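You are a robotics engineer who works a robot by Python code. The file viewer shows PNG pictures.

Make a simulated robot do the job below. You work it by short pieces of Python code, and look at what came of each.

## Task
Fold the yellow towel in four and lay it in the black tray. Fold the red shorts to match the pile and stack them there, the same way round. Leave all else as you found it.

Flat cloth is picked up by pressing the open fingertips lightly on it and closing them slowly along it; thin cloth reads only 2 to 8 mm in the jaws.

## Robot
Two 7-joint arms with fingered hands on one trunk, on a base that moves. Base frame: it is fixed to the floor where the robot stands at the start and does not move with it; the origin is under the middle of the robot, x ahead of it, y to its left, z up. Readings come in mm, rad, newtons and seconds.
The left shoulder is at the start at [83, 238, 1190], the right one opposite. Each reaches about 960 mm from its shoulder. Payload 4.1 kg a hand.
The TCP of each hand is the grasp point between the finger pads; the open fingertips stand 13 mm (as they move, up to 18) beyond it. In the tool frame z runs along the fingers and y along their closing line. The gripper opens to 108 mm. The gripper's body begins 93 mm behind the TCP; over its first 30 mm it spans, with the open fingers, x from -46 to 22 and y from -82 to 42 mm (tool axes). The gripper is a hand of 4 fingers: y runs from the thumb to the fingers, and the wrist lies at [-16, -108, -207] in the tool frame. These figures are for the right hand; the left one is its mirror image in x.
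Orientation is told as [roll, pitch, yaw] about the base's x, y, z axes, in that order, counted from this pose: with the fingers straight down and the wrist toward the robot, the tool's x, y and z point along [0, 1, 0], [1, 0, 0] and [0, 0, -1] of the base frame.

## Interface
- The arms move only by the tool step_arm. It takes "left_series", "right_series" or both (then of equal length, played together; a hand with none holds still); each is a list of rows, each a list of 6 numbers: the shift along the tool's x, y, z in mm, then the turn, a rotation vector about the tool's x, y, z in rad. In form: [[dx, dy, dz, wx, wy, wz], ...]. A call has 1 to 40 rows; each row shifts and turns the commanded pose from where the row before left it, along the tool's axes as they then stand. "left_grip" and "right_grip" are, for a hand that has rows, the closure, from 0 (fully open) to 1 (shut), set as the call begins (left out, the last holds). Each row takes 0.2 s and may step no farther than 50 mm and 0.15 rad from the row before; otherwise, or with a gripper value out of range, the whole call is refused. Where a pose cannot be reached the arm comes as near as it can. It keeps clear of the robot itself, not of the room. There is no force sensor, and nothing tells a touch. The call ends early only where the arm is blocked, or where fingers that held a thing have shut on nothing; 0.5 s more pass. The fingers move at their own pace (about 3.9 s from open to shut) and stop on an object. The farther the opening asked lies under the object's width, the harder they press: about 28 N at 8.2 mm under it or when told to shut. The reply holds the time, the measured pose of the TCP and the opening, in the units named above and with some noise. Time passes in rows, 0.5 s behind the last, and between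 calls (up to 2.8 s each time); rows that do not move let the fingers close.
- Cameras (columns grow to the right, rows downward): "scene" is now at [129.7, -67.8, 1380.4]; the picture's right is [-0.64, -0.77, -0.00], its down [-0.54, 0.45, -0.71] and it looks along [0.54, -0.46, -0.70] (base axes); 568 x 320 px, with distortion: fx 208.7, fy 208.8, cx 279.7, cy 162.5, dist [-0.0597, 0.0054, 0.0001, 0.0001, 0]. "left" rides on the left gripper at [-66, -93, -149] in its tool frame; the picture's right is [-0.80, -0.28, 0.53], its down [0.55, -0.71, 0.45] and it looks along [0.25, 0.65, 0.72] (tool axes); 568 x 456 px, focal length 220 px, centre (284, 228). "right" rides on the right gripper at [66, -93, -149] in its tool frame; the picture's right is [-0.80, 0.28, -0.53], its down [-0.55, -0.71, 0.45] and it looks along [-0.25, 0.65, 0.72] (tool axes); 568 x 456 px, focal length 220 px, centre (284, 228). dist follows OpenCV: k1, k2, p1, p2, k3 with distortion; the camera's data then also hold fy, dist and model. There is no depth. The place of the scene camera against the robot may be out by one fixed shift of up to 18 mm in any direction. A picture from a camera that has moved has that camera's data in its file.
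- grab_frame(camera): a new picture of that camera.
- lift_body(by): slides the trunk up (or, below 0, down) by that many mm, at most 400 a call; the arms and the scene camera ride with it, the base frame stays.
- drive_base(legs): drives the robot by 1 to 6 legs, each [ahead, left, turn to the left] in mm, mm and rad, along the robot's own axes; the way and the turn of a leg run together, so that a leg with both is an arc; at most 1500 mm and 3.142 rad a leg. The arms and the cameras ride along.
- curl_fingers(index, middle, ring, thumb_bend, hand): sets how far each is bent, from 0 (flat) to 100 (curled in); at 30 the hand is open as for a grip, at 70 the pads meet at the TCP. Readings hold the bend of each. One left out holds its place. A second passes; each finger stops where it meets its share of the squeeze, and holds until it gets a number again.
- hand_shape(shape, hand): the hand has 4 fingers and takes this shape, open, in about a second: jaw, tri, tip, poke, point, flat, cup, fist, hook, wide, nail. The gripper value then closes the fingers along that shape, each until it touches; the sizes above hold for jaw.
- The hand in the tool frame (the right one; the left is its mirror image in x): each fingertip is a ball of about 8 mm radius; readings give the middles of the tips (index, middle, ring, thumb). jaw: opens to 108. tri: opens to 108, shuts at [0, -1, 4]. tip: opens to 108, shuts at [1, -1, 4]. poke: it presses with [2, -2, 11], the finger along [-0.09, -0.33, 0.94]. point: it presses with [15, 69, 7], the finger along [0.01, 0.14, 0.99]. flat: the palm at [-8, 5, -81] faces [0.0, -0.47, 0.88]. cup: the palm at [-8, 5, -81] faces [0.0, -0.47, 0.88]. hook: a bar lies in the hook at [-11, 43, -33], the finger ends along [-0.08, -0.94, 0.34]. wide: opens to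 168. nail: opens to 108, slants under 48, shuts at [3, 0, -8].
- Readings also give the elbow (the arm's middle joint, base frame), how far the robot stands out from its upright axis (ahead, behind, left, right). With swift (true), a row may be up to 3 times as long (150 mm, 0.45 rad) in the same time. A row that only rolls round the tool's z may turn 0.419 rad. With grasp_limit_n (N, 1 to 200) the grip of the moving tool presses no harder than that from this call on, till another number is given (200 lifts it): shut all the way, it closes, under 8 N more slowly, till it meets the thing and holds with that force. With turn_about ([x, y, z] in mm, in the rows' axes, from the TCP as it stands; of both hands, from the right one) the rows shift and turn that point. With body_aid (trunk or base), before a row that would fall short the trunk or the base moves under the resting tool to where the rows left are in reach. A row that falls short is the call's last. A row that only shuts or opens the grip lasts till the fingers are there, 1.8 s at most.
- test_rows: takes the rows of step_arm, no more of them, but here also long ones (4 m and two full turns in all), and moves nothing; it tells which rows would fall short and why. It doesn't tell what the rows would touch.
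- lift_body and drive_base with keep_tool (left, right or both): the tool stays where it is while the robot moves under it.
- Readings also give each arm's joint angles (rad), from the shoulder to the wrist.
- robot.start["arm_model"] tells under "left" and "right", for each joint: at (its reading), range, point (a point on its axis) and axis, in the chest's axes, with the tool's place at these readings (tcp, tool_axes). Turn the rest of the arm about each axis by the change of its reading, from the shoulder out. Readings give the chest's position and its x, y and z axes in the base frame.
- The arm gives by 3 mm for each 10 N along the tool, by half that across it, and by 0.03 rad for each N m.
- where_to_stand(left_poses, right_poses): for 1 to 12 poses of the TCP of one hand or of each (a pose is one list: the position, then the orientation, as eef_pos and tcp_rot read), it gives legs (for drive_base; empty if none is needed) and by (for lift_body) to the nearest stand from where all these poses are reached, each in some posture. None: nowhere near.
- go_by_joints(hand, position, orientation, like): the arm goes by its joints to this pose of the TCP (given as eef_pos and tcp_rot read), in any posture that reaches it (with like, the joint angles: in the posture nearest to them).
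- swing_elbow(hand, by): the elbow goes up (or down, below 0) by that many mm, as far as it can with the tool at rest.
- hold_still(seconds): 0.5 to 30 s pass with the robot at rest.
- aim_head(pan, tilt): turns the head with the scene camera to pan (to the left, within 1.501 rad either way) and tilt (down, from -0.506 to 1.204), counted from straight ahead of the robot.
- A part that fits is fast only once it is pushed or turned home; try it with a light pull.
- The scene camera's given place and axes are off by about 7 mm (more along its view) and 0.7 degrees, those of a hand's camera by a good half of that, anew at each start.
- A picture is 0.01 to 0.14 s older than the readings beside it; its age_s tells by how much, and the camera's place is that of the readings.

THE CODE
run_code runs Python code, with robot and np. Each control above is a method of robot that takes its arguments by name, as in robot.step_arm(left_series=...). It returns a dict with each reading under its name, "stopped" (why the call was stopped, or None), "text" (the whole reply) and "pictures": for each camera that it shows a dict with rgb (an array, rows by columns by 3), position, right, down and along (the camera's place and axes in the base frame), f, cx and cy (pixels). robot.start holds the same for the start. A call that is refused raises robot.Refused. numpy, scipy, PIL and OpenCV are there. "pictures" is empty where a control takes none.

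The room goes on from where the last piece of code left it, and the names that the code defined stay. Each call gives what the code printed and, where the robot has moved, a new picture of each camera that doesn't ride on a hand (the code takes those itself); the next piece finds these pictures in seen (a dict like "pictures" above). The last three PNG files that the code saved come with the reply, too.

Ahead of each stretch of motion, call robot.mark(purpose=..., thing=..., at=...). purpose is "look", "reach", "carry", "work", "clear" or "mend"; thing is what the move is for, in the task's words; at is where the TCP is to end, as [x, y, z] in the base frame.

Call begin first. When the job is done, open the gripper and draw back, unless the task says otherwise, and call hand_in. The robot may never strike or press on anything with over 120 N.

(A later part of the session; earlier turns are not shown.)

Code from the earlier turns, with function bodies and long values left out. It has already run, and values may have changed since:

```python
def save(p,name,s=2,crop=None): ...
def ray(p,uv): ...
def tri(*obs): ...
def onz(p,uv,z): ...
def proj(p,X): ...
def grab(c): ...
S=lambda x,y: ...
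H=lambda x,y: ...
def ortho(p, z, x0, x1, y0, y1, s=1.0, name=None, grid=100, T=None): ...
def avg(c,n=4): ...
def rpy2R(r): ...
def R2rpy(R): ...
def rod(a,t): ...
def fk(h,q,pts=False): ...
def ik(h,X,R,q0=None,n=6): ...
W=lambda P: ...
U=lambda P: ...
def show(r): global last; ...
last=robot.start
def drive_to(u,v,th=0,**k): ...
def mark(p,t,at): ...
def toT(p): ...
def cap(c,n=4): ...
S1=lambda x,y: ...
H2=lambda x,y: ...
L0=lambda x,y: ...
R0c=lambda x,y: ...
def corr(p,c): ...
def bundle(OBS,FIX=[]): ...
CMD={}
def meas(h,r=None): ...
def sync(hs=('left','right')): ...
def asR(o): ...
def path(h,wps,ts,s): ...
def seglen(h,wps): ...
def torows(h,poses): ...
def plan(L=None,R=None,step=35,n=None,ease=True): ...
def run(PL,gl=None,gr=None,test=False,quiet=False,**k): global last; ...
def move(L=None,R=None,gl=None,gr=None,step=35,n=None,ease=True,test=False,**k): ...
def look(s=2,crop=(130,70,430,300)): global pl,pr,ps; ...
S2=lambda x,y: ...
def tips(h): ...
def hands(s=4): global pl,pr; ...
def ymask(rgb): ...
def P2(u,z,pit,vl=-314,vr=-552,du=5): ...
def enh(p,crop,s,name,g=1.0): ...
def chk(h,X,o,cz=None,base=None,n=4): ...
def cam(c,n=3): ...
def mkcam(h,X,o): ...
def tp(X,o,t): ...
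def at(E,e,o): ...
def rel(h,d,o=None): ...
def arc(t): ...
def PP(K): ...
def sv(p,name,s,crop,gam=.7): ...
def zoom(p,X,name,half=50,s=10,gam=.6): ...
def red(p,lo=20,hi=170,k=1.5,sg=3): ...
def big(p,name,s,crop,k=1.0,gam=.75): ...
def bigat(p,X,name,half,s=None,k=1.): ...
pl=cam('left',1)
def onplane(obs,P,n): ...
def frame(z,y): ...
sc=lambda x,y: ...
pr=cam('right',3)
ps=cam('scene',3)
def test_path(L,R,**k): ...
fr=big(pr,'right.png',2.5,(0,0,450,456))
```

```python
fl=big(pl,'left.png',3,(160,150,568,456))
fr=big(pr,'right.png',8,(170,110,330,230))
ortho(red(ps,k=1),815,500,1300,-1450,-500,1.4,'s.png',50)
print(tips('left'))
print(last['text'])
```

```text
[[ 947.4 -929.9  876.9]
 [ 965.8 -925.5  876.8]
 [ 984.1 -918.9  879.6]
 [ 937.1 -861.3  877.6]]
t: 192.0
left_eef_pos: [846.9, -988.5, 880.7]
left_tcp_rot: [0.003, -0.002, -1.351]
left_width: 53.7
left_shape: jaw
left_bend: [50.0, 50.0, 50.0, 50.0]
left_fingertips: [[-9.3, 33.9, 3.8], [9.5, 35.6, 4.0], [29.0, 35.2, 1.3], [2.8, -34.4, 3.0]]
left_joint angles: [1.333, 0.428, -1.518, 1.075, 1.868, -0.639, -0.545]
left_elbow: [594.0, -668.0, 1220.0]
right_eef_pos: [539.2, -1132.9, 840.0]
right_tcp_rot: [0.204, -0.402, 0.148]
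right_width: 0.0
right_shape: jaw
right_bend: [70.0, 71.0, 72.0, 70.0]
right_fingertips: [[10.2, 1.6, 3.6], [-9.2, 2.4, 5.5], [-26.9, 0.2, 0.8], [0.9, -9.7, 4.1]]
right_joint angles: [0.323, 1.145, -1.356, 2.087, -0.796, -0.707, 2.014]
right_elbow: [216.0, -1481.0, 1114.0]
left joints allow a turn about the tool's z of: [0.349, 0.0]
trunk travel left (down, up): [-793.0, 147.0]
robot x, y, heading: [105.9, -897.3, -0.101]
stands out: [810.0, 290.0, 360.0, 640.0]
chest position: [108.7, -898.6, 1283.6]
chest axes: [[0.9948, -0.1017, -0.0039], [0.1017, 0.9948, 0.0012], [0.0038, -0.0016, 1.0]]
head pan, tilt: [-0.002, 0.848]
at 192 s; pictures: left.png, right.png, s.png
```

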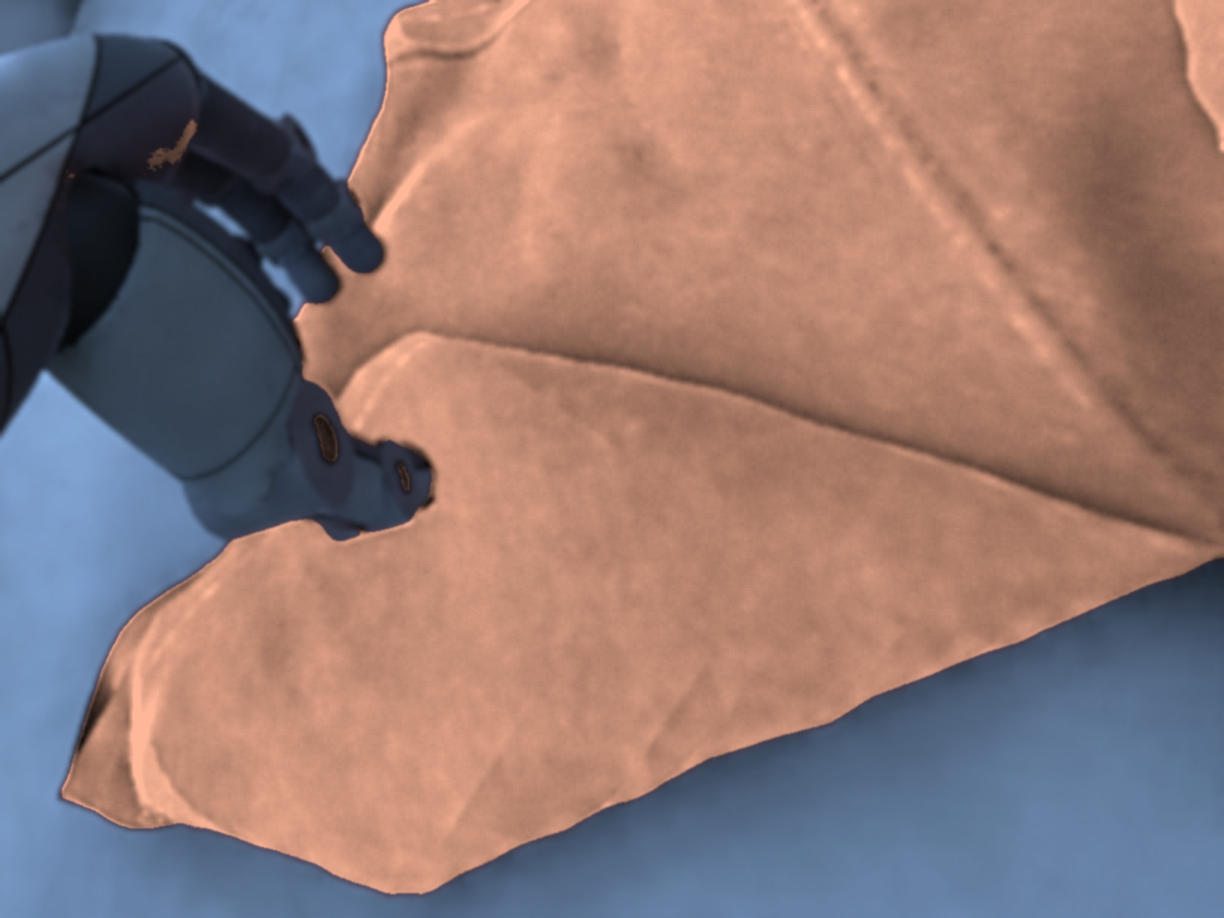

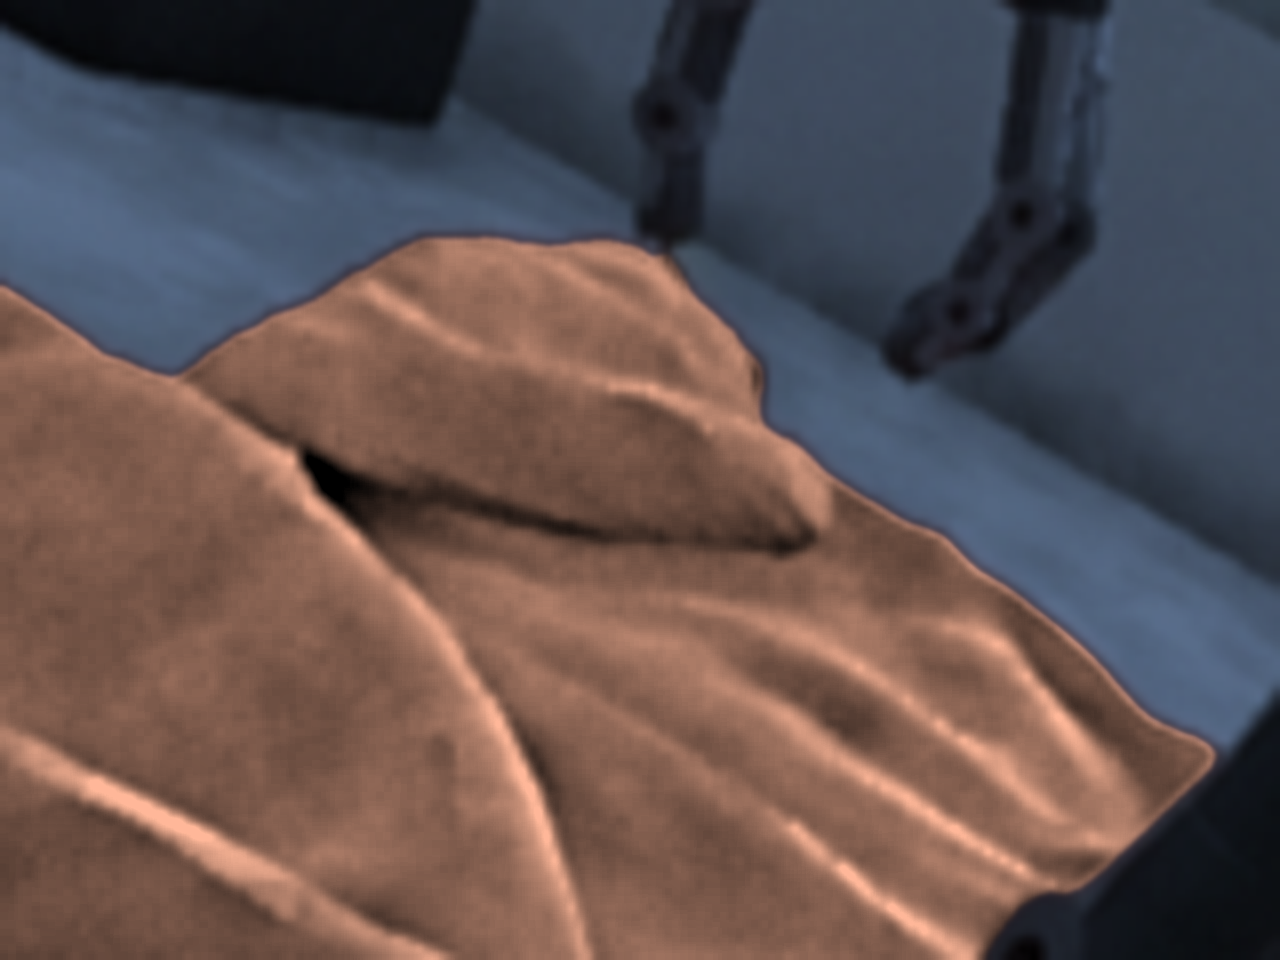

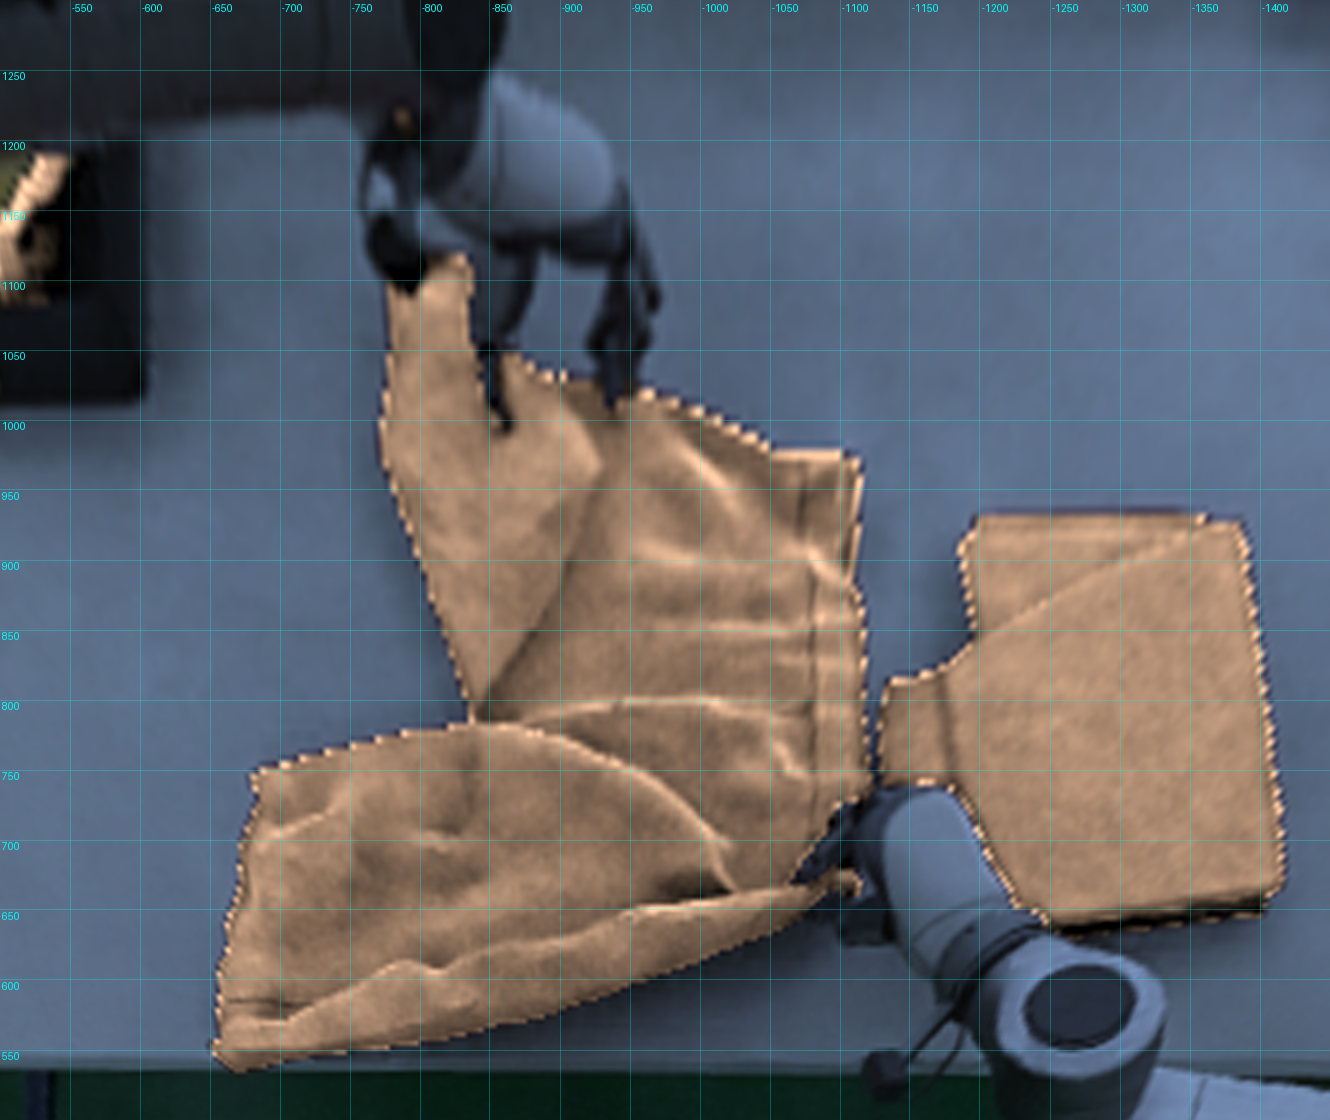

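```python
print(tri(fl(425,332),fr(815,535)))
for z in (812,820,828):
    print(z,[onz(*fl(*a),z) for a in [(425,332),(350,385),(600,362),(750,400),(1000,478),(1215,545)]])
    print(z,[onz(*fr(*a),z) for a in [(815,535),(780,550),(600,535),(400,490),(830,490)]])
test_path([([957,-908,822],[0,0,-1.27]),([945,-880,900],[0,-.1,-1.2]),([900,-790,950],[0,-.3,-1.1]),([860,-690,880],[0,-.5,-1.1]),([850,-660,830],[0,-.6,-1.1])],None)
```

```text
(array([ 955.4, -927.1,  818.5]), [0.5, 0.5])
812 [array([ 959.1, -930.9,  812. ]), array([ 994.8, -916.6,  812. ]), array([ 895.2, -903.9,  812. ]), array([ 856.1, -883.5,  812. ]), array([ 810.9, -856. ,  812. ]), array([ 783.5, -839.4,  812. ])]
812 [array([ 976.1, -920.1,  812. ]), array([ 946.3, -922.3,  812. ]), array([ 880.9, -901.1,  812. ]), array([ 837.3, -872.5,  812. ]), array([1027.3, -901.9,  812. ])]
820 [array([ 955. , -926.9,  820. ]), array([ 989.4, -913.1,  820. ]), array([ 893.5, -900.9,  820. ]), array([ 855.9, -881.3,  820. ]), array([ 812.3, -854.8,  820. ]), array([ 785.9, -838.8,  820. ])]
820 [array([ 949. , -928.7,  820. ]), array([ 920.9, -930.9,  820. ]), array([ 859.2, -910.8,  820. ]), array([ 818. , -883.8,  820. ]), array([ 997.3, -911.6,  820. ])]
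828 [array([ 950.9, -923. ,  828. ]), array([ 984. , -909.7,  828. ]), array([ 891.8, -898. ,  828. ]), array([ 855.7, -879.1,  828. ]), array([ 813.8, -853.6,  828. ]), array([ 788.4, -838.2,  828. ])]
828 [array([ 922. , -937.4,  828. ]), array([ 895.5, -939.4,  828. ]), array([ 837.4, -920.6,  828. ]), array([ 798.7, -895.2,  828. ]), array([ 967.4, -921.3,  828. ])]
every row is in reach
left fingertips at the last pose, as now bent (base frame): [[779.0, -777.0, 847.0], [797.0, -770.0, 847.0], [814.0, -762.0, 850.0], [770.0, -719.0, 809.0]]
at 192 s; pictures: scene
```

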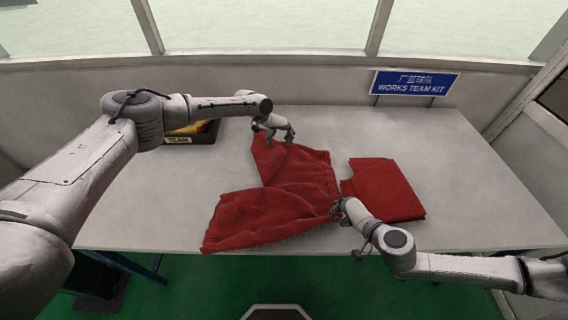

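```python
mark('mend','red shorts',[946,-893,822])
o=[0,0,-1.27]
move(L=[([950,-907,822],o)],step=20)
d=-rpy2R(o)[:,1]*14
move(L=[rel('left',d)],n=10,ease=False,gl=1)
move(L=[rel('left',[-3,8,40])],n=4)
look()
fl=big(pl,'left.png',3,(160,150,568,456))
fr=big(pr,'right.png',8,(170,110,330,230))
```

```text
stopped None t 194.3 base [ 198.9 -881.4] 0.003 chest [ 201.9 -882.8 1285.3]
left [ 949.8 -907.   823.2] [-0.002  0.002 -1.264] w 53.7 bend [50.0, 50.0, 50.0, 50.0] q [ 1.25  0.26 -1.43  0.78  1.92 -0.7  -0.78] elb [ 649.8 -654.8 1174. ]
right [  654.5 -1070.7   839.9] [ 0.204 -0.402  0.253] w 0.0 bend [70.0, 71.0, 72.0, 70.0] q [ 0.32  1.14 -1.36  2.08 -0.8  -0.7   2.02] elb [  369.2 -1449.4  1115. ]
  err left [-0.2  0.   1.2] [0.001 0.003 0.007] w 53.7 [50.0, 50.0, 50.0, 50.0]
stopped None t 197.7 base [ 198.9 -881.4] 0.003 chest [ 201.7 -882.6 1285.3]
left [ 945.5 -893.3  823.7] [ 0.     0.002 -1.264] w 0.0 bend [69.0, 70.0, 72.0, 70.0] q [ 1.24  0.31 -1.45  0.86  1.9  -0.68 -0.74] elb [ 650.6 -633.6 1176. ]
right [  654.4 -1070.6   839.9] [ 0.204 -0.402  0.253] w 0.0 bend [70.0, 71.0, 72.0, 70.0] q [ 0.32  1.14 -1.35  2.08 -0.8  -0.7   2.02] elb [  369.2 -1449.4  1115. ]
  err left [-0.3  0.3  1.7] [0.002 0.001 0.006] w 0.0 [69.0, 70.0, 72.0, 70.0]
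stopped None t 199.0 base [ 198.9 -881.4] 0.003 chest [ 201.9 -882.4 1286.6]
left [ 942.9 -885.8  862.9] [ 0.     0.002 -1.264] w 0.0 bend [69.0, 70.0, 72.0, 70.0] q [ 1.3   0.41 -1.5   1.03  1.89 -0.65 -0.63] elb [ 657.6 -603.7 1209. ]
right [  654.5 -1070.6   839.9] [ 0.204 -0.402  0.253] w 0.0 bend [70.0, 71.0, 72.0, 70.0] q [ 0.32  1.14 -1.35  2.08 -0.8  -0.7   2.02] elb [  369.2 -1449.4  1115. ]
  err left [ 0.1 -0.1  0.9] [0.002 0.001 0.006] w 0.0 [69.0, 70.0, 72.0, 70.0]
at 201 s; pictures: scene, s.png, left.png, right.png
```

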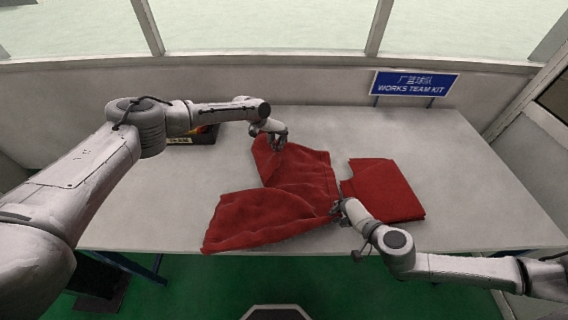

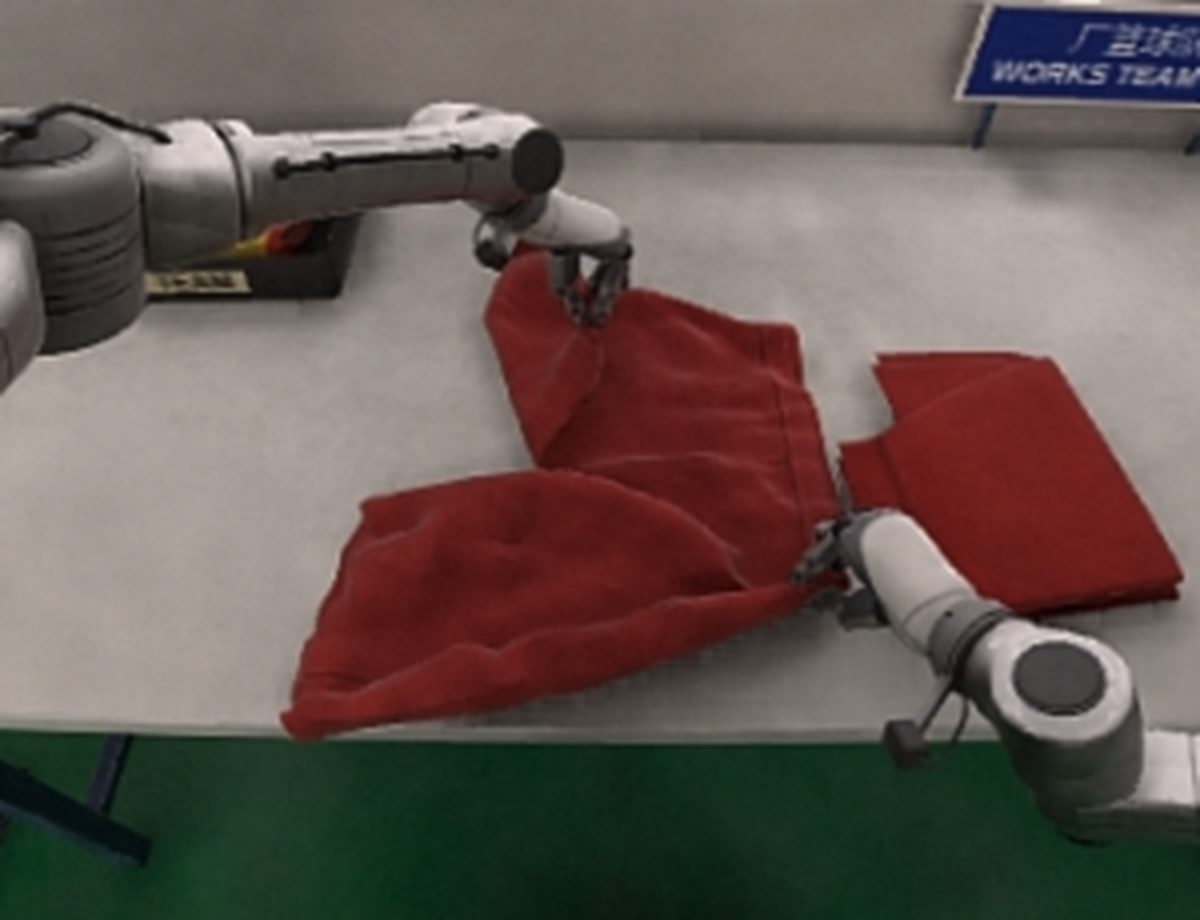

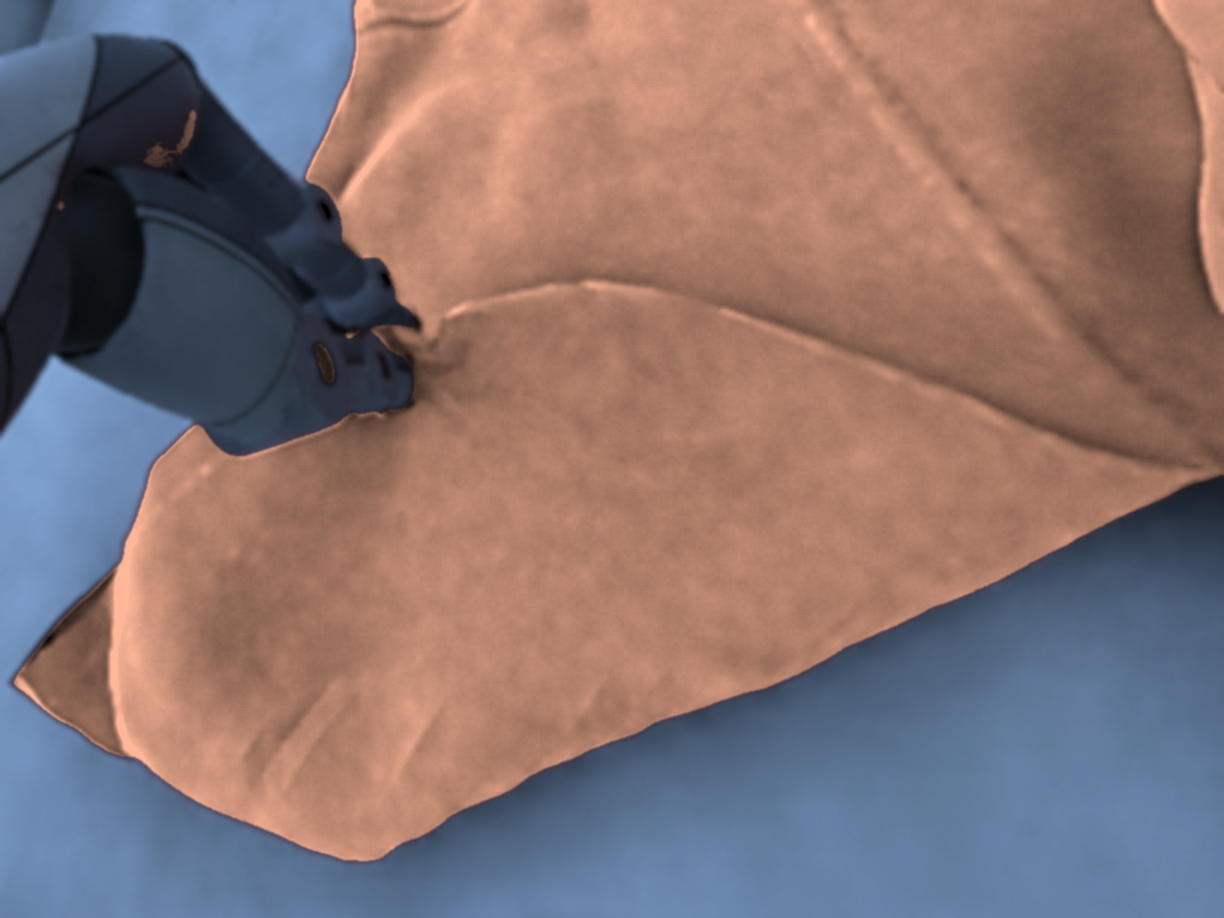

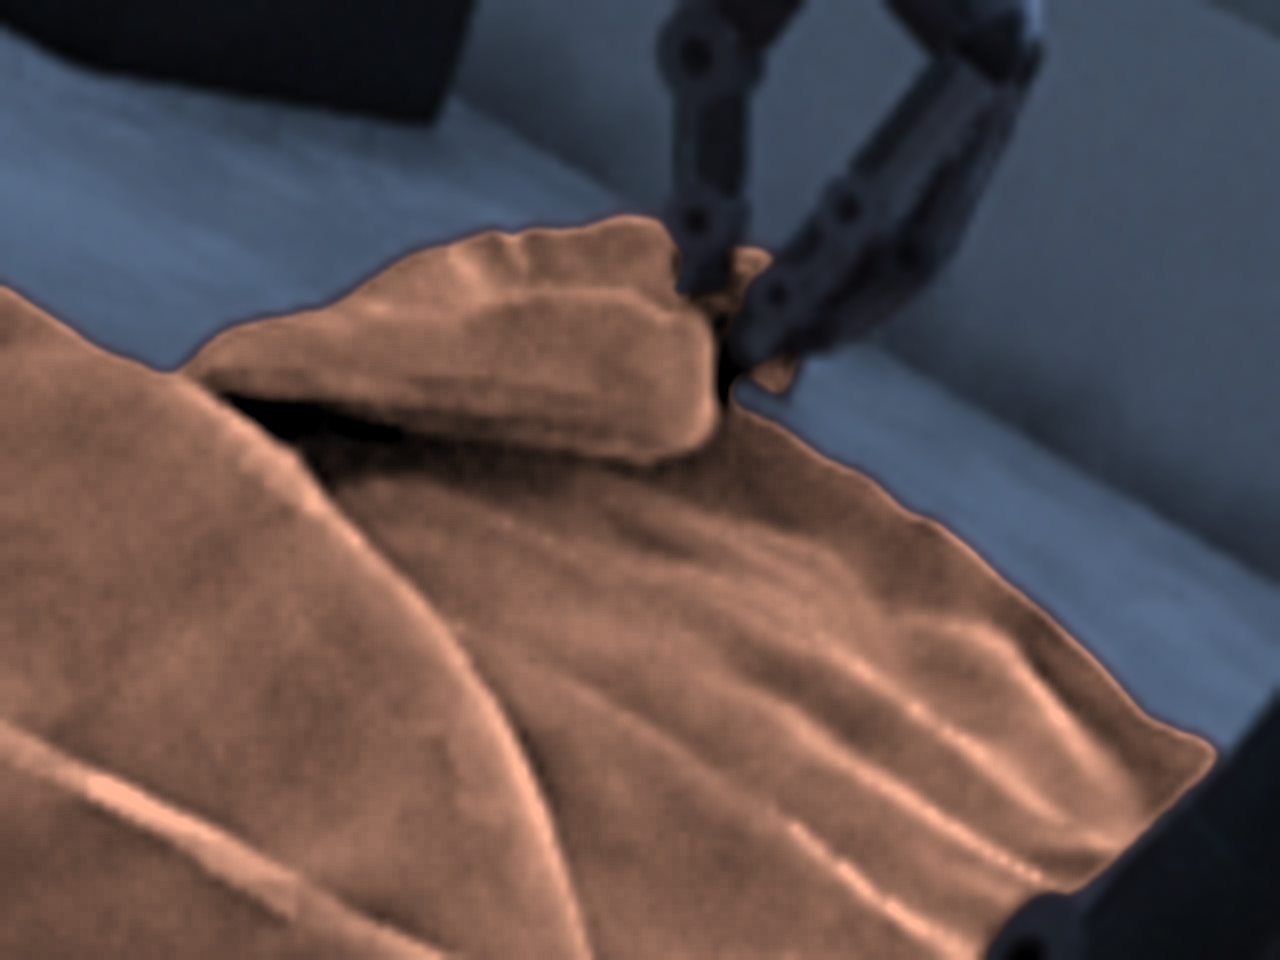

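```python
mark('mend','red shorts',[865,-672,832])
move(L=[([932,-848,912],[0,-.12,-1.27]),([912,-792,935],[0,-.3,-1.27]),([888,-728,912],[0,-.5,-1.3]),([872,-686,868],[0,-.65,-1.35]),([866,-672,835],[0,-.7,-1.35])],step=28)
look()
fl=big(pl,'left.png',2.4,(100,50,568,456))
fr=big(pr,'right.png',5,(80,60,330,250))
```

```text
stopped None t 204.5 base [ 198.9 -881.4] 0.003 chest [ 201.3 -881.2 1285.7]
left [ 866.4 -671.8  836.2] [ 0.005 -0.695 -1.35 ] w 0.0 bend [69.0, 70.0, 72.0, 70.0] q [ 0.68  0.71 -0.68  0.97  2.42 -1.12 -1.72] elb [ 525.2 -434.6 1080. ]
right [  654.5 -1070.    840. ] [ 0.202 -0.402  0.252] w 0.0 bend [70.0, 71.0, 72.0, 70.0] q [ 0.32  1.14 -1.35  2.08 -0.8  -0.7   2.02] elb [  369.2 -1449.4  1115. ]
  err left [0.4 0.2 1.2] [ 0.006 -0.003  0.004] w 0.0 [69.0, 70.0, 72.0, 70.0]
at 205 s; pictures: scene, s.png, left.png, right.png
```

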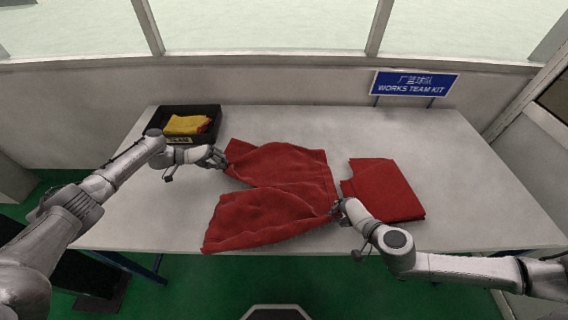

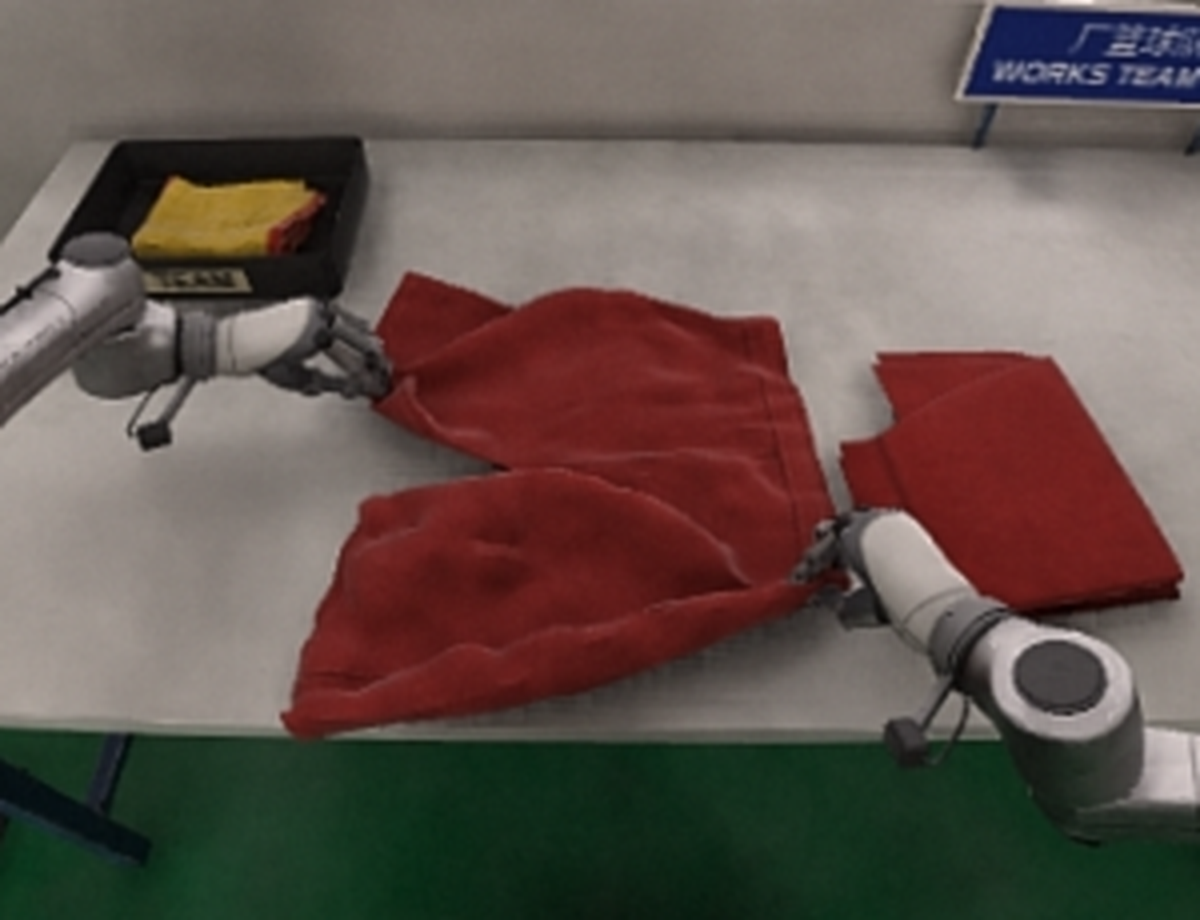

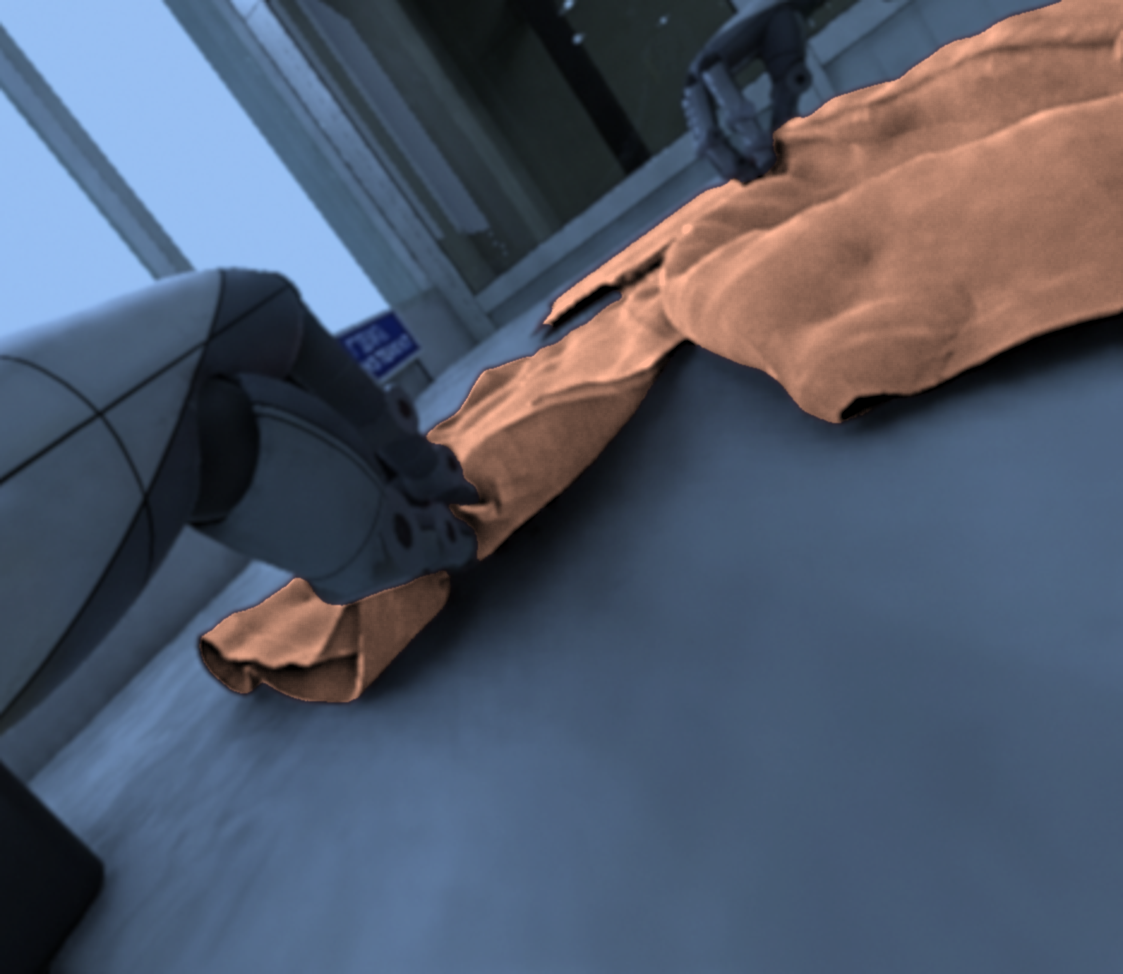

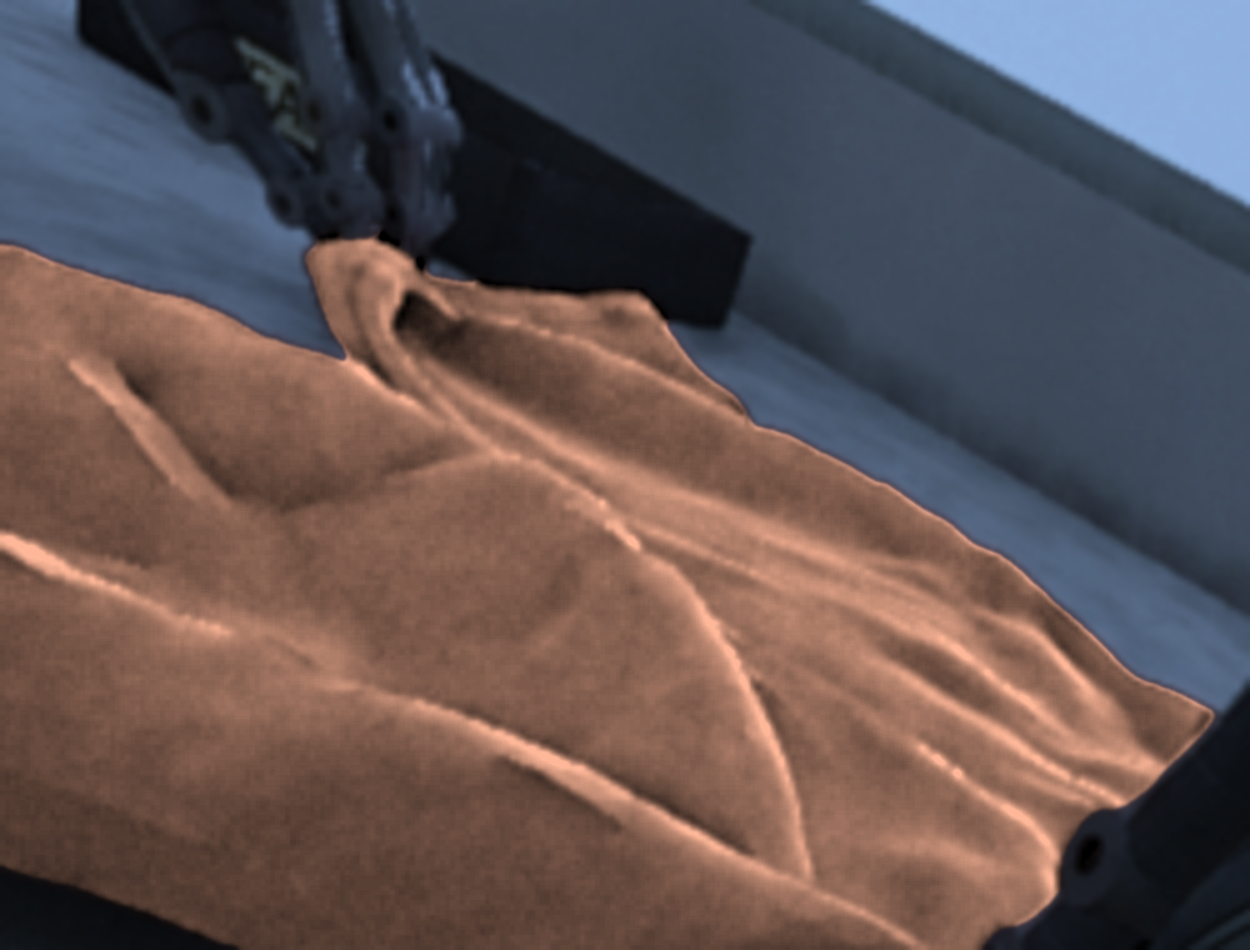

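```python
ortho(red(ps,k=1),815,500,1300,-1450,-500,1.4,'s.png',50)
fl=big(pl,'left.png',6,(160,170,400,360))
```

```text
at 205 s; pictures: s.png, left.png
```

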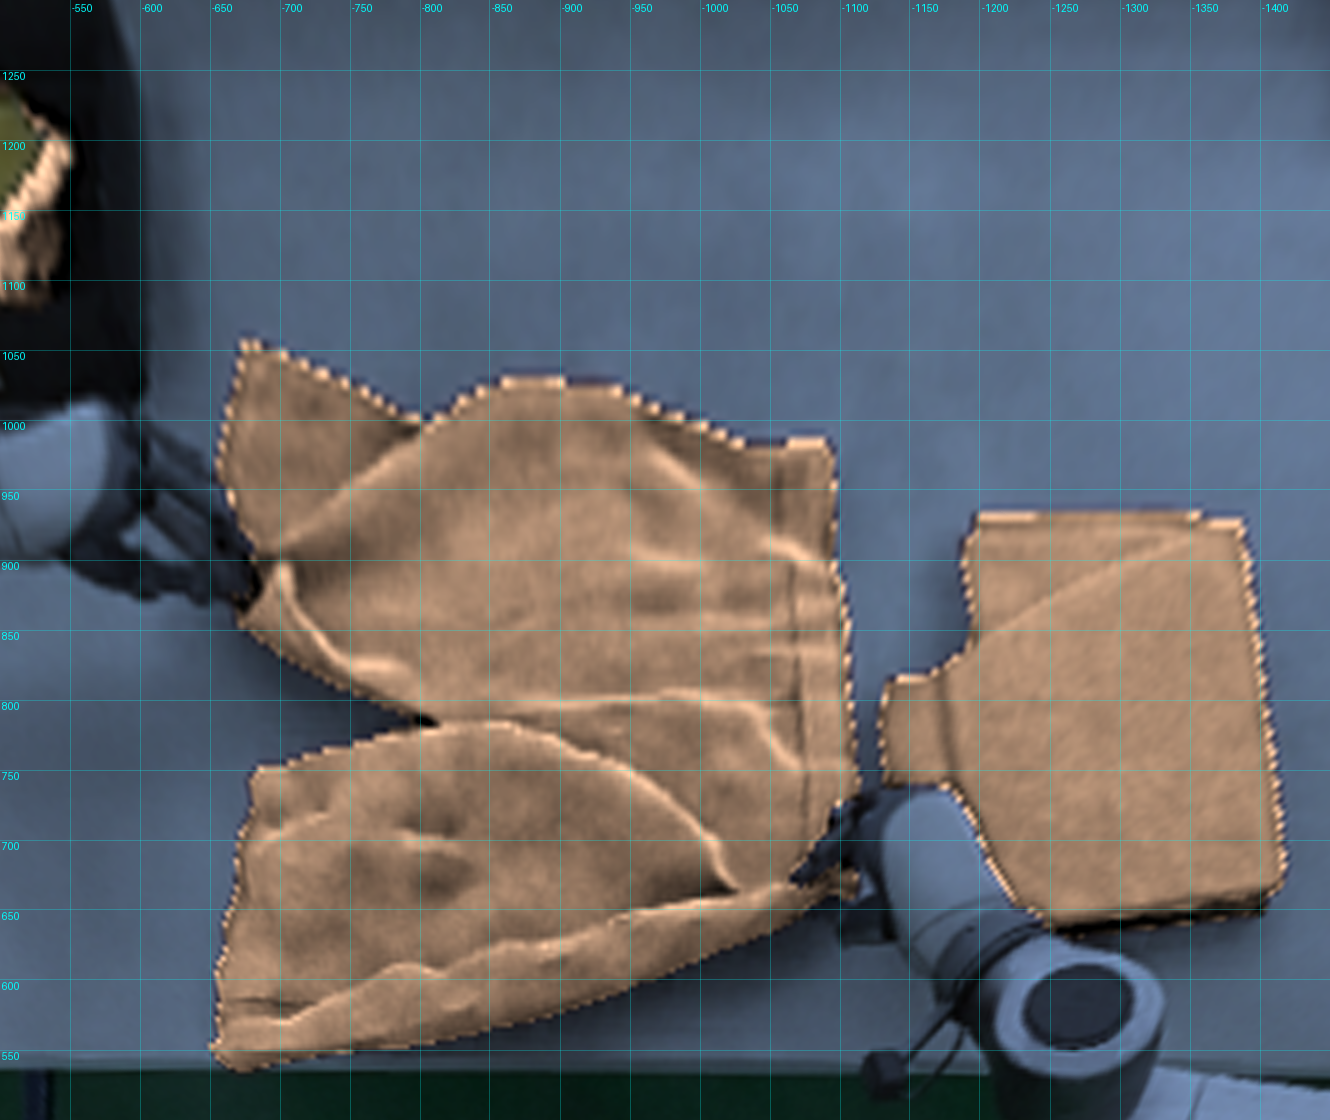

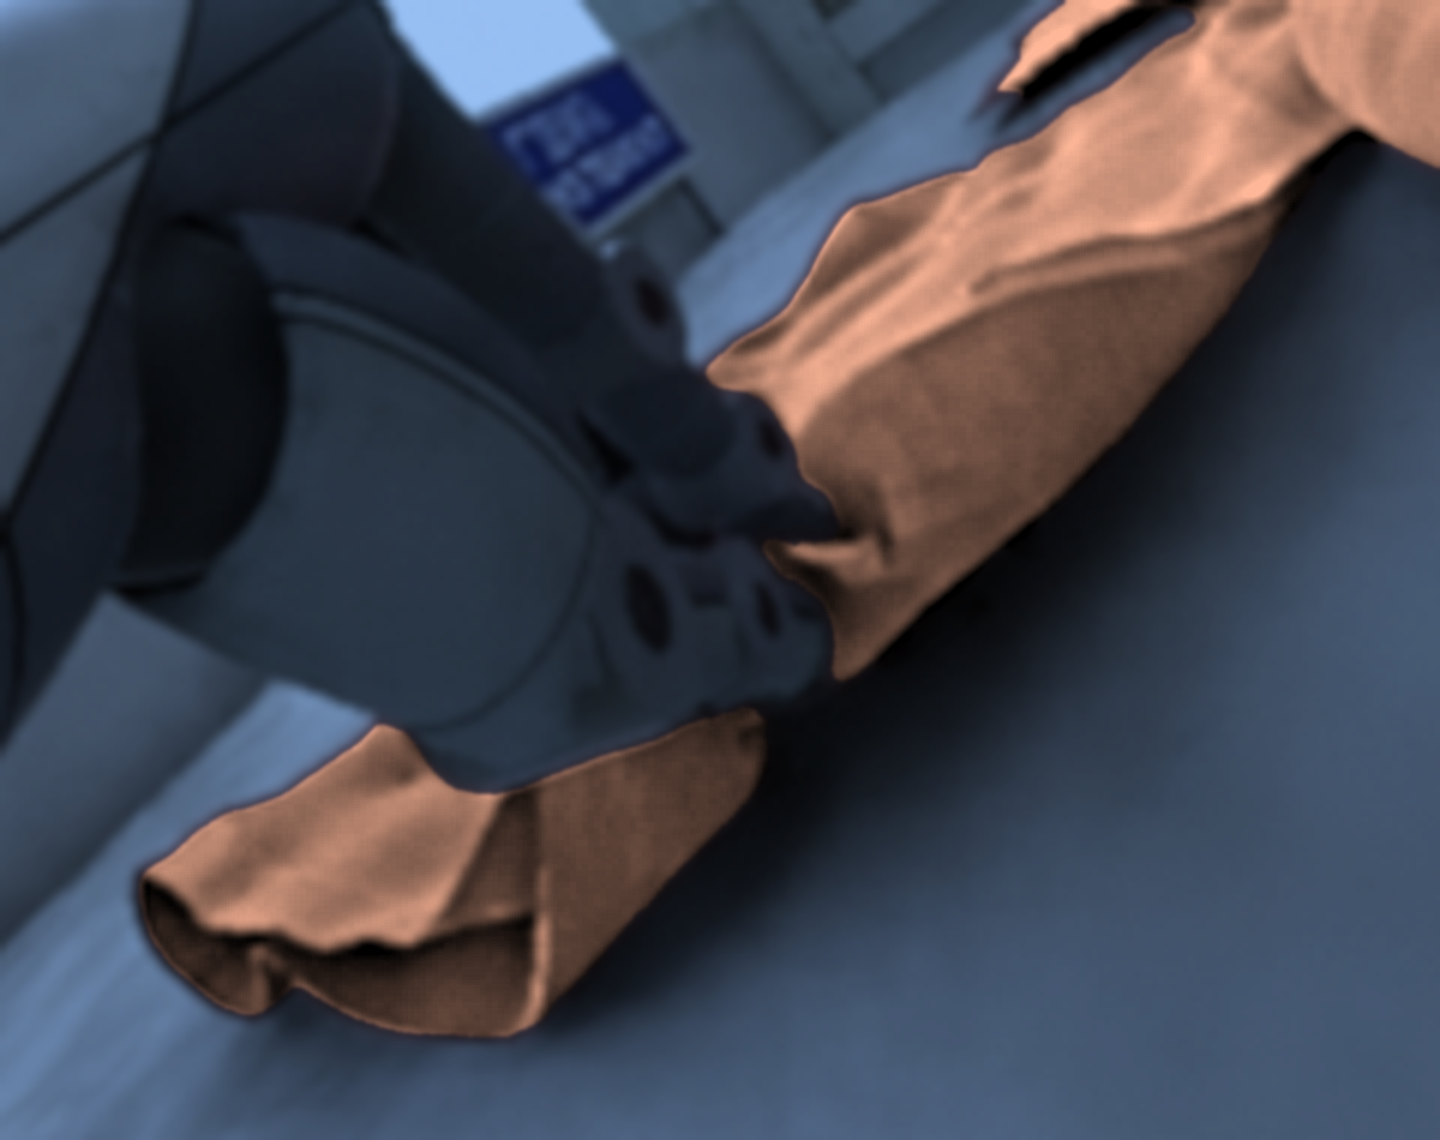

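```python
for o in ([0,0,-.3],[0,.15,-.3],[0,0,-.6]):
    chk('left',[560,-680,820],o)
for o in ([0,-.3,-.1],[0,-.1,-.1],[0,0,-.3]):
    chk('left',[1055,-690,840],o)
test_path([([848,-668,830],[0,-.7,-1.35]),([840,-625,845],[0,-.7,-1.3]),([720,-620,900],[0,-.35,-.8]),([580,-672,885],[0,.05,-.2]),([570,-678,815],[0,.05,-.1])],None)
```

```text
left [560, -680, 820] [ 0.   0.  -0.3] 0.0 [ 0.13  1.03 -1.22  2.39 -0.18 -1.14  1.23] elb [ 323. -328. 1066.] wr [ 461. -633. 1027.]
left [560, -680, 820] [ 0.    0.15 -0.3 ] 0.0 [ 0.27  1.03 -1.26  2.41  0.06 -1.25  1.21] elb [ 366. -330. 1077.] wr [ 492. -642. 1041.]
left [560, -680, 820] [ 0.   0.  -0.6] 0.0 [ 0.41  1.2  -1.51  2.35 -0.17 -0.86  1.24] elb [ 386. -302. 1139.] wr [ 480. -605. 1027.]
left [1055, -690, 840] [ 0.  -0.3 -0.1] 0.0 [ 0.83  0.44 -0.94  0.95  0.19 -0.55  0.98] elb [ 579. -543. 1065.] wr [ 893. -657. 1006.]
left [1055, -690, 840] [ 0.  -0.1 -0.1] 0.0 [ 0.96  0.42 -1.03  0.87  0.59 -0.69  0.75] elb [ 610. -561. 1103.] wr [ 929. -661. 1035.]
left [1055, -690, 840] [ 0.   0.  -0.3] 0.0 [ 1.06  0.4  -1.06  0.72  1.01 -0.68  0.26] elb [ 630. -581. 1132.] wr [ 956. -643. 1047.]
every row is in reach
left fingertips at the last pose, as now bent (base frame): [[498.0, -744.0, 810.0], [502.0, -727.0, 809.0], [502.0, -708.0, 815.0], [487.0, -733.0, 812.0]]
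at 205 s; pictures: scene
```

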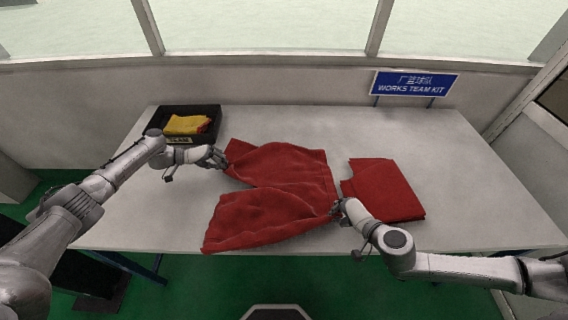

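```python
move(L=[([850,-668,833],[0,-.7,-1.35])],n=3,quiet=True)
mark('clear','red shorts',[838,-620,850])
move(L=[rel('left',[0,0,4])],n=5,gl=.68,quiet=True)
move(L=[([838,-620,850],[0,-.7,-1.3])],n=4,quiet=True)
mark('reach','red shorts',[580,-672,885])
move(L=[([730,-615,900],[0,-.35,-.8]),([580,-672,888],[0,.05,-.2])],gl=.5,step=35)
look()
ortho(red(ps,k=1),815,450,1200,-1450,-500,1.4,'s.png',50)
fl=big(pl,'left.png',2.4,(100,50,568,456))
fr=big(pr,'right.png',3,(0,40,400,330))
```

```text
err left [ 0.4 -0.6  1.5] [-0.001 -0.003  0.004] w 0.0 [69.0, 70.0, 72.0, 70.0]
  err left [ 0.6 -0.   1.5] [-0.001 -0.003  0.004] w 35.1 [57.0, 57.0, 57.0, 57.0]
  err left [ 0.5 -0.5  1.9] [ 0.  0. -0.] w 35.1 [57.0, 57.0, 57.0, 57.0]
stopped None t 213.6 base [ 198.9 -881.4] 0.003 chest [ 199.2 -881.6 1285.7]
left [ 579.8 -672.6  889.8] [-0.002  0.045 -0.2  ] w 51.9 bend [50.0, 50.0, 50.0, 51.0] q [-0.22  0.06 -0.33  2.51 -0.04 -1.69  0.05] elb [ 209.6 -627.6  906. ]
right [  654.5 -1070.1   840.1] [ 0.202 -0.402  0.252] w 0.0 bend [70.0, 71.0, 72.0, 70.0] q [ 0.32  1.14 -1.35  2.08 -0.79 -0.7   2.02] elb [  370.2 -1449.3  1115. ]
  err left [-0.2 -0.6  1.8] [-0.003 -0.005  0.001] w 51.9 [50.0, 50.0, 50.0, 51.0]
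at 214 s; pictures: scene, s.png, left.png, right.png
```

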